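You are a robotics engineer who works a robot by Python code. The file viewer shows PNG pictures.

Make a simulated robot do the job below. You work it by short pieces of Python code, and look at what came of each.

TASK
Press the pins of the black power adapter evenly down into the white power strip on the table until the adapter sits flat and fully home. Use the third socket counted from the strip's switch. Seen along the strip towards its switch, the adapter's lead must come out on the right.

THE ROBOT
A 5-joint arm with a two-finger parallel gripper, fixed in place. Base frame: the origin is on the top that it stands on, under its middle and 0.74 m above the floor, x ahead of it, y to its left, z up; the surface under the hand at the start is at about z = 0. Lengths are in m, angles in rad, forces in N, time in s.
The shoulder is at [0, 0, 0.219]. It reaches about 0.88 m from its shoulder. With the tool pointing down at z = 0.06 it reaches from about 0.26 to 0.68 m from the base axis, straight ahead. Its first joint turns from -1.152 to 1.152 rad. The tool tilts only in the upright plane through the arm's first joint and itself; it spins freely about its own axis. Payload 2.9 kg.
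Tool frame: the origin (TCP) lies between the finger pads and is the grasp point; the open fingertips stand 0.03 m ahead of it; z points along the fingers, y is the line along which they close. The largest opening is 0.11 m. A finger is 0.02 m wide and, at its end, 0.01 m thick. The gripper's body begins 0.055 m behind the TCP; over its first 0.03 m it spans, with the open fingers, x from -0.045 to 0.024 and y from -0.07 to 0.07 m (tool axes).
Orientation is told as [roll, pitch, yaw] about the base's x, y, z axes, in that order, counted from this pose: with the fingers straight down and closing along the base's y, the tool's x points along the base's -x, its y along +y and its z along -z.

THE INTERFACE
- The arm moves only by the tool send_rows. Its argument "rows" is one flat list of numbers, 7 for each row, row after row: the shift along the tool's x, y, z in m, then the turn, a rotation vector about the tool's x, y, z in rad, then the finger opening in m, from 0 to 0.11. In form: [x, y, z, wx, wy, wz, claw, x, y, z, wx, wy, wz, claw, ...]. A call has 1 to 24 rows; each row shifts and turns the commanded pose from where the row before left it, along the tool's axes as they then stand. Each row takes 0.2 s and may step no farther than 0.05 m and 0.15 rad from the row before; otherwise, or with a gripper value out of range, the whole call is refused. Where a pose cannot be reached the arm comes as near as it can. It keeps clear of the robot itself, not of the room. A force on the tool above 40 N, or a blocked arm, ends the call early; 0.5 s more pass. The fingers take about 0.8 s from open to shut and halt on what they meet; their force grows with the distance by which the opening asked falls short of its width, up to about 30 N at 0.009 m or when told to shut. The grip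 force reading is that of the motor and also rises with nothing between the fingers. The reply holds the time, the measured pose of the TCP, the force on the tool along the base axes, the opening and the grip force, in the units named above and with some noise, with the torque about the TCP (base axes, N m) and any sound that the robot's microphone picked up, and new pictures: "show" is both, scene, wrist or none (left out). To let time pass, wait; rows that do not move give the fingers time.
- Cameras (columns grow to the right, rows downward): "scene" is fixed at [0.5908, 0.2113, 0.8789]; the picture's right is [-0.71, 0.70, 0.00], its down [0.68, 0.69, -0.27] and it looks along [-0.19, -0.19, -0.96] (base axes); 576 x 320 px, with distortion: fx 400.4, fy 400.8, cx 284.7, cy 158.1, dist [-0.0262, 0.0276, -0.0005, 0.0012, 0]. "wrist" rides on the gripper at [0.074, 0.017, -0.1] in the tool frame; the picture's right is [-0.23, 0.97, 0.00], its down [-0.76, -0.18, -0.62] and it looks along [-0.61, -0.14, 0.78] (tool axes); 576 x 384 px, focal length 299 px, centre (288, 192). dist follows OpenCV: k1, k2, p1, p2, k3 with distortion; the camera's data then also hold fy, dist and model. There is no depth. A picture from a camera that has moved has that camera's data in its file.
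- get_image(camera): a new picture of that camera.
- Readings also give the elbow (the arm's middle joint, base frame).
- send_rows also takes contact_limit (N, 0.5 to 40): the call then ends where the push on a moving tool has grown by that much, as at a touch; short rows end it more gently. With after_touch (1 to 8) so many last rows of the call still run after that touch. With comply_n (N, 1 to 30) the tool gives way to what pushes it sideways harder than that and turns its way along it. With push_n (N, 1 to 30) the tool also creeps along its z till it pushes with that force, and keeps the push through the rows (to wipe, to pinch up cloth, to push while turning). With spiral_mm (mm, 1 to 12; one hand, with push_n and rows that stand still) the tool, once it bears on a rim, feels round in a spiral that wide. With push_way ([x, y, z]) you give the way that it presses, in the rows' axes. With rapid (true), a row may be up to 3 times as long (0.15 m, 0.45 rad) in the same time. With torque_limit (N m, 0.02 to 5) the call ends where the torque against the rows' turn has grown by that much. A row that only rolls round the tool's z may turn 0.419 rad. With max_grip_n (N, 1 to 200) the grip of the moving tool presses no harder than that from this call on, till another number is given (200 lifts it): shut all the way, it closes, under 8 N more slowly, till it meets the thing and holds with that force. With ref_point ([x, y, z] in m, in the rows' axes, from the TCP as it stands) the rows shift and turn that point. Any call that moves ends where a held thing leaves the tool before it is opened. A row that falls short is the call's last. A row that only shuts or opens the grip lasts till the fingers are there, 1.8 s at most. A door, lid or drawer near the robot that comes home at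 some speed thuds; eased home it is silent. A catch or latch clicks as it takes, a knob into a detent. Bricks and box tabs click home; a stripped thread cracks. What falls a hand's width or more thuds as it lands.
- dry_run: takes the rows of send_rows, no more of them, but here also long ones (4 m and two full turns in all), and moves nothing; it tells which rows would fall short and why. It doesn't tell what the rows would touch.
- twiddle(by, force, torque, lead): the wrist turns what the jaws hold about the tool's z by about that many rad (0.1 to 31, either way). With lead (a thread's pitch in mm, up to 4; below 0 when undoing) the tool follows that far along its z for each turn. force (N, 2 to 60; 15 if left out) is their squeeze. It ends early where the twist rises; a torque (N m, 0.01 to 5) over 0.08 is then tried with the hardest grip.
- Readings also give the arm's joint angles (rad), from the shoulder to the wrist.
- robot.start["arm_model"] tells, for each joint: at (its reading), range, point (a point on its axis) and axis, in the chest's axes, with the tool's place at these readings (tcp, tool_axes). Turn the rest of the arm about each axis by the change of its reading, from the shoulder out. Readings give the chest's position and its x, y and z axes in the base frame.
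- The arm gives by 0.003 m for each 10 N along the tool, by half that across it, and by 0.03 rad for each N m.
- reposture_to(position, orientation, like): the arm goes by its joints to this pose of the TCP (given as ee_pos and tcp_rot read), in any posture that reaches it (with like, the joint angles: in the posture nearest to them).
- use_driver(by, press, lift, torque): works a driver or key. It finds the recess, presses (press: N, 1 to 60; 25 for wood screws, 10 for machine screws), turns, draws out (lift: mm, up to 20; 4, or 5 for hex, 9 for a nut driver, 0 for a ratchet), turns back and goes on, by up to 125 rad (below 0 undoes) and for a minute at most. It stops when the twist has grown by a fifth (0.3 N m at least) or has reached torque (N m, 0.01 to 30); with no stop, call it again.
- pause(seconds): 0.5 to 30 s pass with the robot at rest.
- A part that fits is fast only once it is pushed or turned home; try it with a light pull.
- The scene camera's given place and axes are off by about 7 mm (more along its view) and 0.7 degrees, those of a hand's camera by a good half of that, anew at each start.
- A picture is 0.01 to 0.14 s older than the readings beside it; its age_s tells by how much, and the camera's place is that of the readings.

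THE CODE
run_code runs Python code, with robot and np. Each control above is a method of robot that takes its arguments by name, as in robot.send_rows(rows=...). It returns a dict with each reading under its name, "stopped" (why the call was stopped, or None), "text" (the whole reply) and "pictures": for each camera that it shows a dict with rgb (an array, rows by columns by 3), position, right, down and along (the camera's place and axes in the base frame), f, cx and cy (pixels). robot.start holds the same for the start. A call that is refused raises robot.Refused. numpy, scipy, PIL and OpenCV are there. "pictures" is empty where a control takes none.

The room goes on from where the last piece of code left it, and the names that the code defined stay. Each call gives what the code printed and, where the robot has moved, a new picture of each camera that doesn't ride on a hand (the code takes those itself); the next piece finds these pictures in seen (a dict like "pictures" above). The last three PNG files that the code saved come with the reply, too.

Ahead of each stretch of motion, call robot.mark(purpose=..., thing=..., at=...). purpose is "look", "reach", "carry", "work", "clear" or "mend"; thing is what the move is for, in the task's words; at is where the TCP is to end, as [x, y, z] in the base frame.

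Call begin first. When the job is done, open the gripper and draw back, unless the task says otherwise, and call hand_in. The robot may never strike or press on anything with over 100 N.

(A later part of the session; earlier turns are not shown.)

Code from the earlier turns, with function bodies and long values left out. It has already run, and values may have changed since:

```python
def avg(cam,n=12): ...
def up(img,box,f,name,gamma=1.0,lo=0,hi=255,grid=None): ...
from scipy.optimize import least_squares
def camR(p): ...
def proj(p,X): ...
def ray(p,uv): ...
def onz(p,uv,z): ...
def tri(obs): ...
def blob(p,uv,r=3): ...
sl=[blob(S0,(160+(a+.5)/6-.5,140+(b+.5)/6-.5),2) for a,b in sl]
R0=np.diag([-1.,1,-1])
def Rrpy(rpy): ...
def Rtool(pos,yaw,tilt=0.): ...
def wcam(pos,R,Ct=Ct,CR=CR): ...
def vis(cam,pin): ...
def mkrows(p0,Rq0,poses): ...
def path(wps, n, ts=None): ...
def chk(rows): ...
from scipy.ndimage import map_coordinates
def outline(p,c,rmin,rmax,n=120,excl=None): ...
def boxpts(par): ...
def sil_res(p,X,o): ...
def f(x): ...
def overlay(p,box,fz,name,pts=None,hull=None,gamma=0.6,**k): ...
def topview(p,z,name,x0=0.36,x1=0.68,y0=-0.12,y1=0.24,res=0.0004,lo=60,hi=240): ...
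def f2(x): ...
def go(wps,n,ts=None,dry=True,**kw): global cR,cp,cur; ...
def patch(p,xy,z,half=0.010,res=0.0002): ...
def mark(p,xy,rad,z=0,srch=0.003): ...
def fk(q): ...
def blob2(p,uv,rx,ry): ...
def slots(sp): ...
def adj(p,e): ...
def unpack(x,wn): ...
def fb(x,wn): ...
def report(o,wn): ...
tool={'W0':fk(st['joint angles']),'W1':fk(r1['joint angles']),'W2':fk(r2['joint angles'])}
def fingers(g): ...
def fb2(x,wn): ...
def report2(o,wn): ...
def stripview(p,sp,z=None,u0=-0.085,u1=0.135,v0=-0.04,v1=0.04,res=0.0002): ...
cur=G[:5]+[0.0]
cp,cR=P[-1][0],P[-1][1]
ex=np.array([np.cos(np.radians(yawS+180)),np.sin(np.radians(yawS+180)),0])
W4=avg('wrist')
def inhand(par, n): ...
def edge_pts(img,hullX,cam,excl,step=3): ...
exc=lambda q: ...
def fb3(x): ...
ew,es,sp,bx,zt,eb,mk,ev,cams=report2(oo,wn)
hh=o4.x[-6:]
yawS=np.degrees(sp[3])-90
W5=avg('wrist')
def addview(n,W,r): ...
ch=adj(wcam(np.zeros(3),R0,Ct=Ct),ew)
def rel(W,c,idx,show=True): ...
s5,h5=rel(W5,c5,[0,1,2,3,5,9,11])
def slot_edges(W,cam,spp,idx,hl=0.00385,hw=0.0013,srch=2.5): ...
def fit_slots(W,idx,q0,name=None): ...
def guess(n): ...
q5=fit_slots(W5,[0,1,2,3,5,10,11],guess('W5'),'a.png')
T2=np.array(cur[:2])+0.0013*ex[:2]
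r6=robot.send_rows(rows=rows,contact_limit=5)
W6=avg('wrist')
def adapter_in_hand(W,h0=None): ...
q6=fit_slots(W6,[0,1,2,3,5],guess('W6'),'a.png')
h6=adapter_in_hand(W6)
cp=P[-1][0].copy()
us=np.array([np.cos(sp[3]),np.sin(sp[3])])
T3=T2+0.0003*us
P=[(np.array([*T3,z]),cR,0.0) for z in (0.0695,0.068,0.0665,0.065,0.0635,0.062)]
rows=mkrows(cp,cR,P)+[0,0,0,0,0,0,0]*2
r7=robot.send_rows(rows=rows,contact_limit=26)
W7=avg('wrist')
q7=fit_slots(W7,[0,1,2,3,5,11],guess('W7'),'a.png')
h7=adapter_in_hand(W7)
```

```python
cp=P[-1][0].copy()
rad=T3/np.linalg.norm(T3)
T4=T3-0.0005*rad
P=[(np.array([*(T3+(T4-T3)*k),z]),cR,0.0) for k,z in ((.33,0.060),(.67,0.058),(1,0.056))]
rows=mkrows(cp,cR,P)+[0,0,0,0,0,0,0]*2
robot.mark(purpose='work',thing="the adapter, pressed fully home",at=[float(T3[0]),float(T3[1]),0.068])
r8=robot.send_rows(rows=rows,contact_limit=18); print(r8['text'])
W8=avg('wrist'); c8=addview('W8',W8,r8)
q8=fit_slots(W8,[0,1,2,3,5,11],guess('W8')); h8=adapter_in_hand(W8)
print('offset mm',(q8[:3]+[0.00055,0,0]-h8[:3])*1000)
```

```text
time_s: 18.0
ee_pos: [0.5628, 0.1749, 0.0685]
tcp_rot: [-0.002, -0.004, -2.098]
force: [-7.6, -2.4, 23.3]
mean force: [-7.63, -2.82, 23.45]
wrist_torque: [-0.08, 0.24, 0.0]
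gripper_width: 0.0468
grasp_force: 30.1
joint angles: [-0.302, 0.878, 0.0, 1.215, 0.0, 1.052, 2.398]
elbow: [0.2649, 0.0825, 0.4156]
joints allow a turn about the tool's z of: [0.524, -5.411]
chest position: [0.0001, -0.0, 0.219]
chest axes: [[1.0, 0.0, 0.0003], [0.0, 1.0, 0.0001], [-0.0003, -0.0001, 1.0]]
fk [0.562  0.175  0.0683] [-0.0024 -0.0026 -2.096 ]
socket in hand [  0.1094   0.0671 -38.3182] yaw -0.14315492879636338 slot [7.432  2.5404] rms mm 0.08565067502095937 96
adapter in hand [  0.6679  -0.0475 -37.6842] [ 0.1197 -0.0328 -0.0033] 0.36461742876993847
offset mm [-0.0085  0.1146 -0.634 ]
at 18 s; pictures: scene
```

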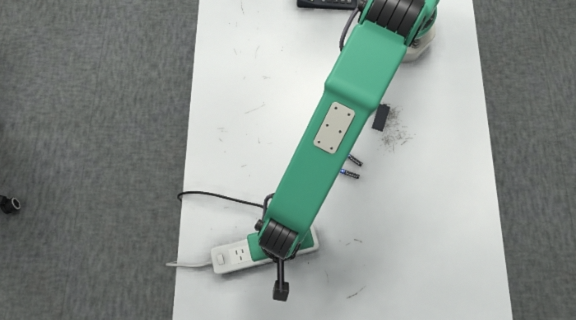

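```python
cp=P[-1][0].copy()
P=[(np.array([*(T4+(T3-T4)*k),z]),cR,0.0) for k,z in ((.5,0.062),(1,0.067),(1,0.070),(1,0.0715))]
rows=mkrows(cp,cR,P)+[0,0,0,0,0,0,0]*3
robot.mark(purpose='work',thing="the adapter, checked with a light pull",at=[float(T3[0]),float(T3[1]),0.069])
r9=robot.send_rows(rows=rows); print(r9['text'])
W9=avg('wrist'); c9=addview('W9',W9,r9)
q9=fit_slots(W9,[0,1,2,3,5,11],guess('W9')); h9=adapter_in_hand(W9)
print('offset mm',(q9[:3]+[0.00055,0,0]-h9[:3])*1000)
```

```text
time_s: 19.5
ee_pos: [0.5622, 0.176, 0.0703]
tcp_rot: [-0.002, -0.004, -2.098]
force: [0.1, -1.9, -4.9]
mean force: [0.47, -1.14, -3.85]
wrist_torque: [0.03, 0.03, 0.02]
gripper_width: 0.0468
grasp_force: 29.6
joint angles: [-0.302, 0.876, 0.0, 1.211, 0.0, 1.056, 2.4]
elbow: [0.2683, 0.0837, 0.413]
joints allow a turn about the tool's z of: [0.524, -5.411]
chest position: [0.0001, -0.0, 0.219]
chest axes: [[1.0, 0.0, -0.0001], [0.0, 1.0, 0.0], [0.0001, 0.0, 1.0]]
fk [0.5628 0.1752 0.0707] [-0.001  -0.0011 -2.098 ]
socket in hand [  0.0984   0.0753 -38.3293] yaw -0.10866751054520307 slot [7.4479 2.546 ] rms mm 0.08258636764963992 96
adapter in hand [  0.6484  -0.0221 -37.6772] [ 0.1365 -0.0591  0.0247] 0.3613427078179857
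offset mm [-0.      0.0974 -0.6521]
at 20 s; pictures: scene
```

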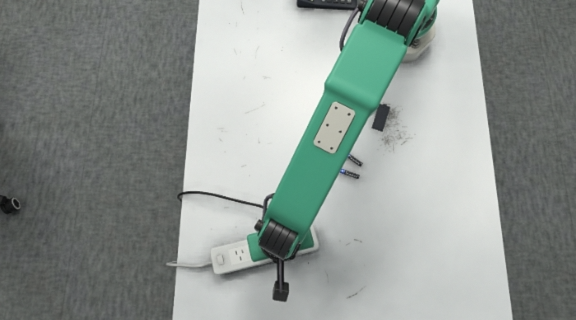

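```python
cp=P[-1][0].copy()
P=[(np.array([*T3,z]),cR,g) for z,g in ((0.0695,0.0),(0.0675,0.0),(0.0675,0.0),(0.0675,0.072))]
rows=mkrows(cp,cR,P)
robot.mark(purpose='clear',thing="the black power adapter",at=[float(T3[0]),float(T3[1]),0.068])
r10=robot.send_rows(rows=rows); print(r10['text'])
cp=P[-1][0].copy(); cur=[*cp,yawS,0,0.072]
W10=avg('wrist'); c10=addview('W10',W10,r10)
exc=lambda q:(306<q[0]<326 and q[1]>220)
q10=fit_slots(W10,[0,1,2,11],guess('W10')); h10=adapter_in_hand(W10)
print('offset mm',(q10[:3]+[0.00055,0,0]-h10[:3])*1000)
up(W10['rgb'],(0,0,576,384),2,'w.png',gamma=0.8);
```

```text
time_s: 20.6
ee_pos: [0.5626, 0.1747, 0.0671]
tcp_rot: [-0.002, -0.002, -2.097]
force: [0.1, -0.1, 0.6]
mean force: [0.24, -0.87, 0.24]
wrist_torque: [-0.02, -0.01, -0.01]
gripper_width: 0.0715
grasp_force: 0.0
joint angles: [-0.302, 0.88, 0.0, 1.213, 0.0, 1.051, 2.398]
elbow: [0.2684, 0.0818, 0.4113]
joints allow a turn about the tool's z of: [0.524, -5.411]
chest position: [0.0001, -0.0, 0.219]
chest axes: [[1.0, 0.0, 0.0], [0.0, 1.0, 0.0], [0.0, 0.0, 1.0]]
fk [0.5625 0.1751 0.0678] [-0.0017 -0.0018 -2.096 ]
socket in hand [  0.365    0.1795 -37.6906] yaw -0.12752357908156853 slot [7.4646 2.5477] rms mm 0.12258587641989999 55
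adapter in hand [  0.9195   0.1277 -37.0785] [ 0.1254  0.0551 -0.0231] 1.1860830965542732
offset mm [-0.0045  0.0518 -0.6121]
at 21 s; pictures: scene, w.png
```

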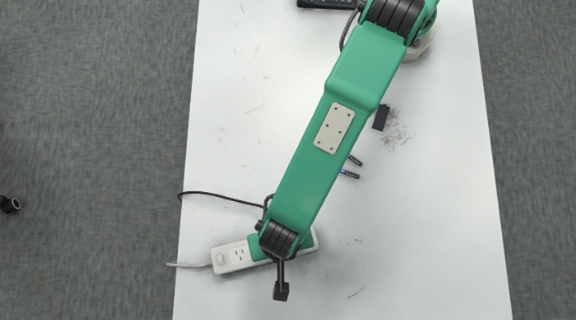

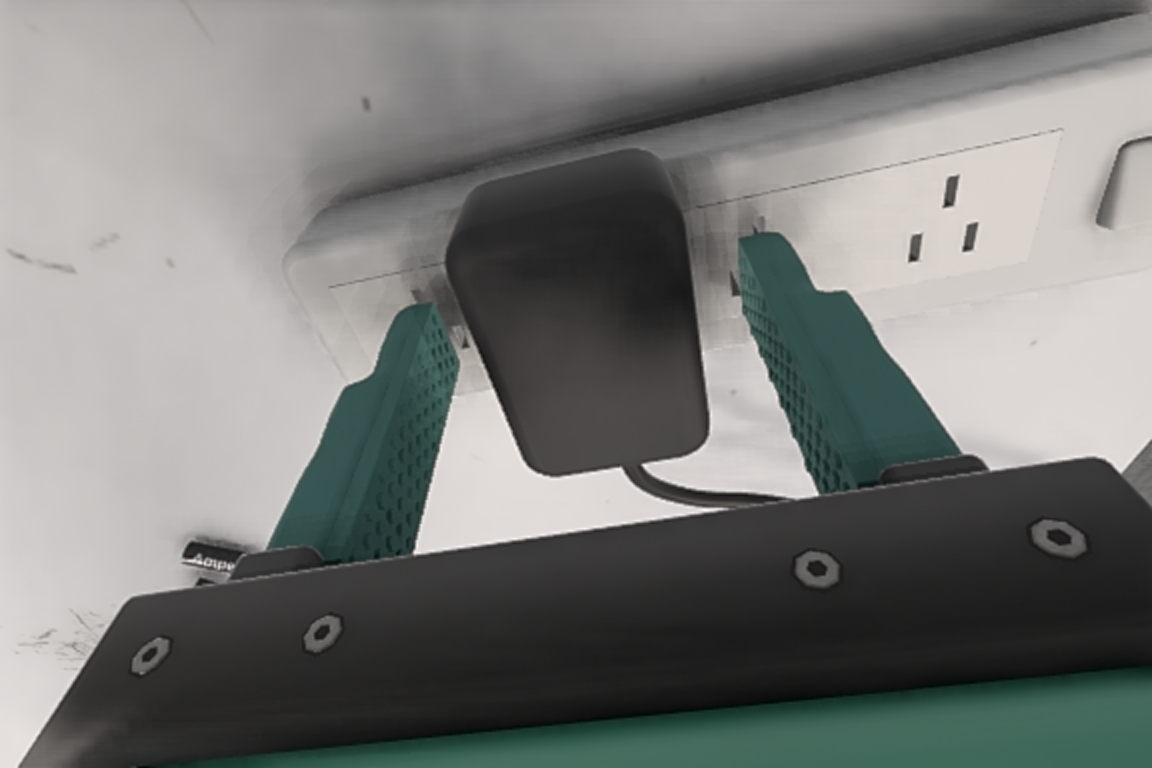

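```python
E=[0.475,0.115,0.20]
robot.mark(purpose='clear',thing="the black power adapter",at=E)
r11=go([[cp[0],cp[1],0.115,yawS,0,0.072],[*E,yawS,0,0.072]],9,[0,0.33,1])
S11=avg('scene',20)
cs=adj(S11,es)
pred=proj(cs,slots(sp)); 
for i in (0,1,2,3,5,10,11): print(i,blob(S11,pred[i],2)-sl[i])
up(S11['rgb'],(160,150,350,295),6,'s.png',gamma=0.9);
```

```text
max step 0.02959729373069705 3.1825431397096177e-16
time_s: 23.0
ee_pos: [0.474, 0.1159, 0.1998]
tcp_rot: [0.0, 0.001, -2.098]
force: [0.1, -0.4, 0.2]
wrist_torque: [-0.01, 0.03, -0.01]
gripper_width: 0.0715
grasp_force: 0.2
joint angles: [-0.237, 0.428, 0.0, 1.576, 0.0, 1.14, 2.335]
elbow: [0.1614, 0.0389, 0.5153]
joints allow a turn about the tool's z of: [0.524, -5.236]
chest position: [0.0001, -0.0, 0.219]
chest axes: [[1.0, 0.0, 0.0], [0.0, 1.0, 0.0], [0.0, 0.0, 1.0]]
cmd [0.475 0.115 0.2  ] [ 0.      0.     -2.0959]
0 [0.1108 0.4633]
1 [0.1364 0.3975]
2 [0.0655 0.3687]
3 [0.2039 0.2916]
5 [0.2507 0.2462]
10 [0.221  0.5158]
11 [-0.0789  0.3794]
at 23 s; pictures: scene, s.png
```

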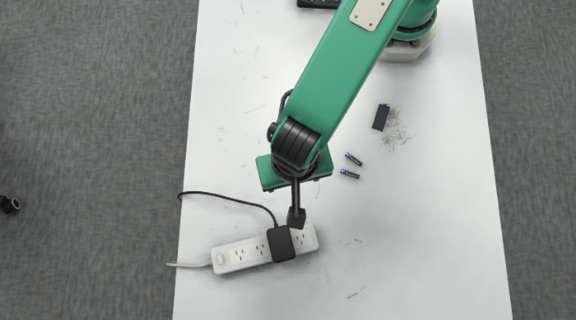

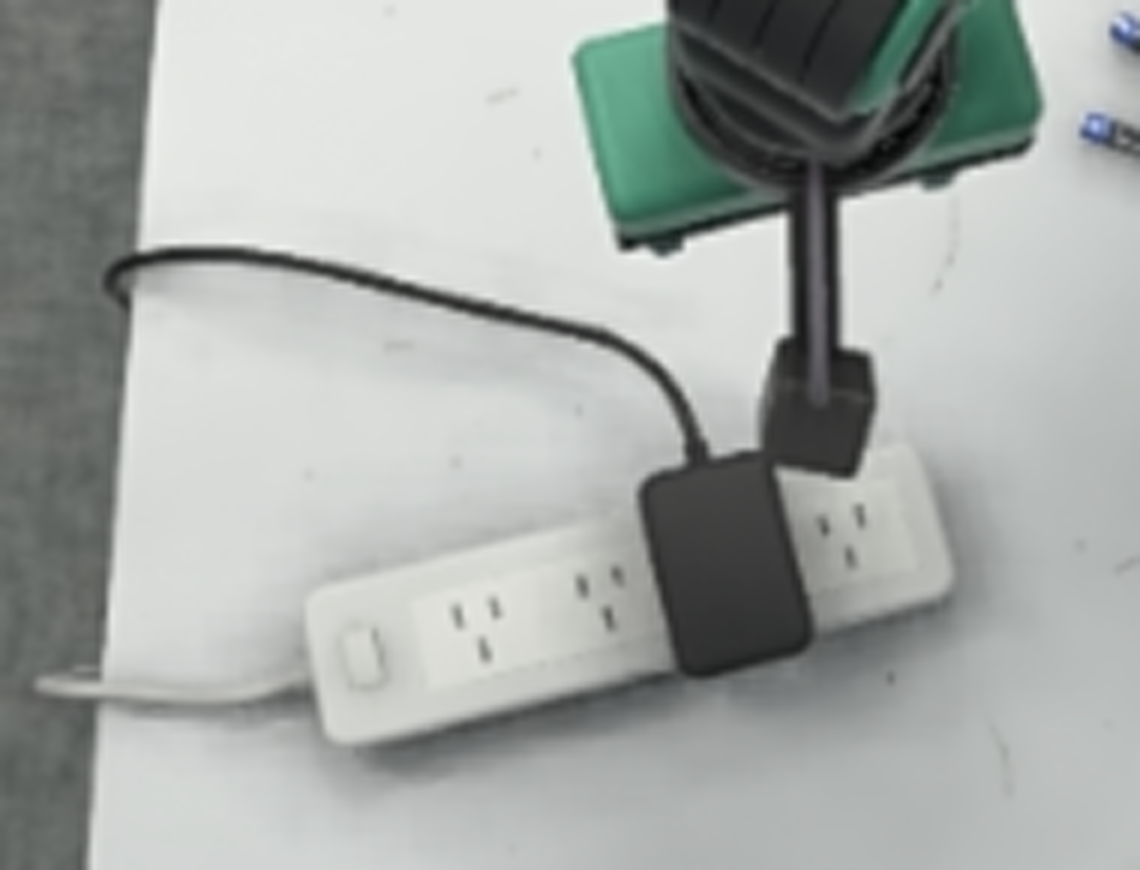

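Request:
hand_in()

```text
Handed in.
```

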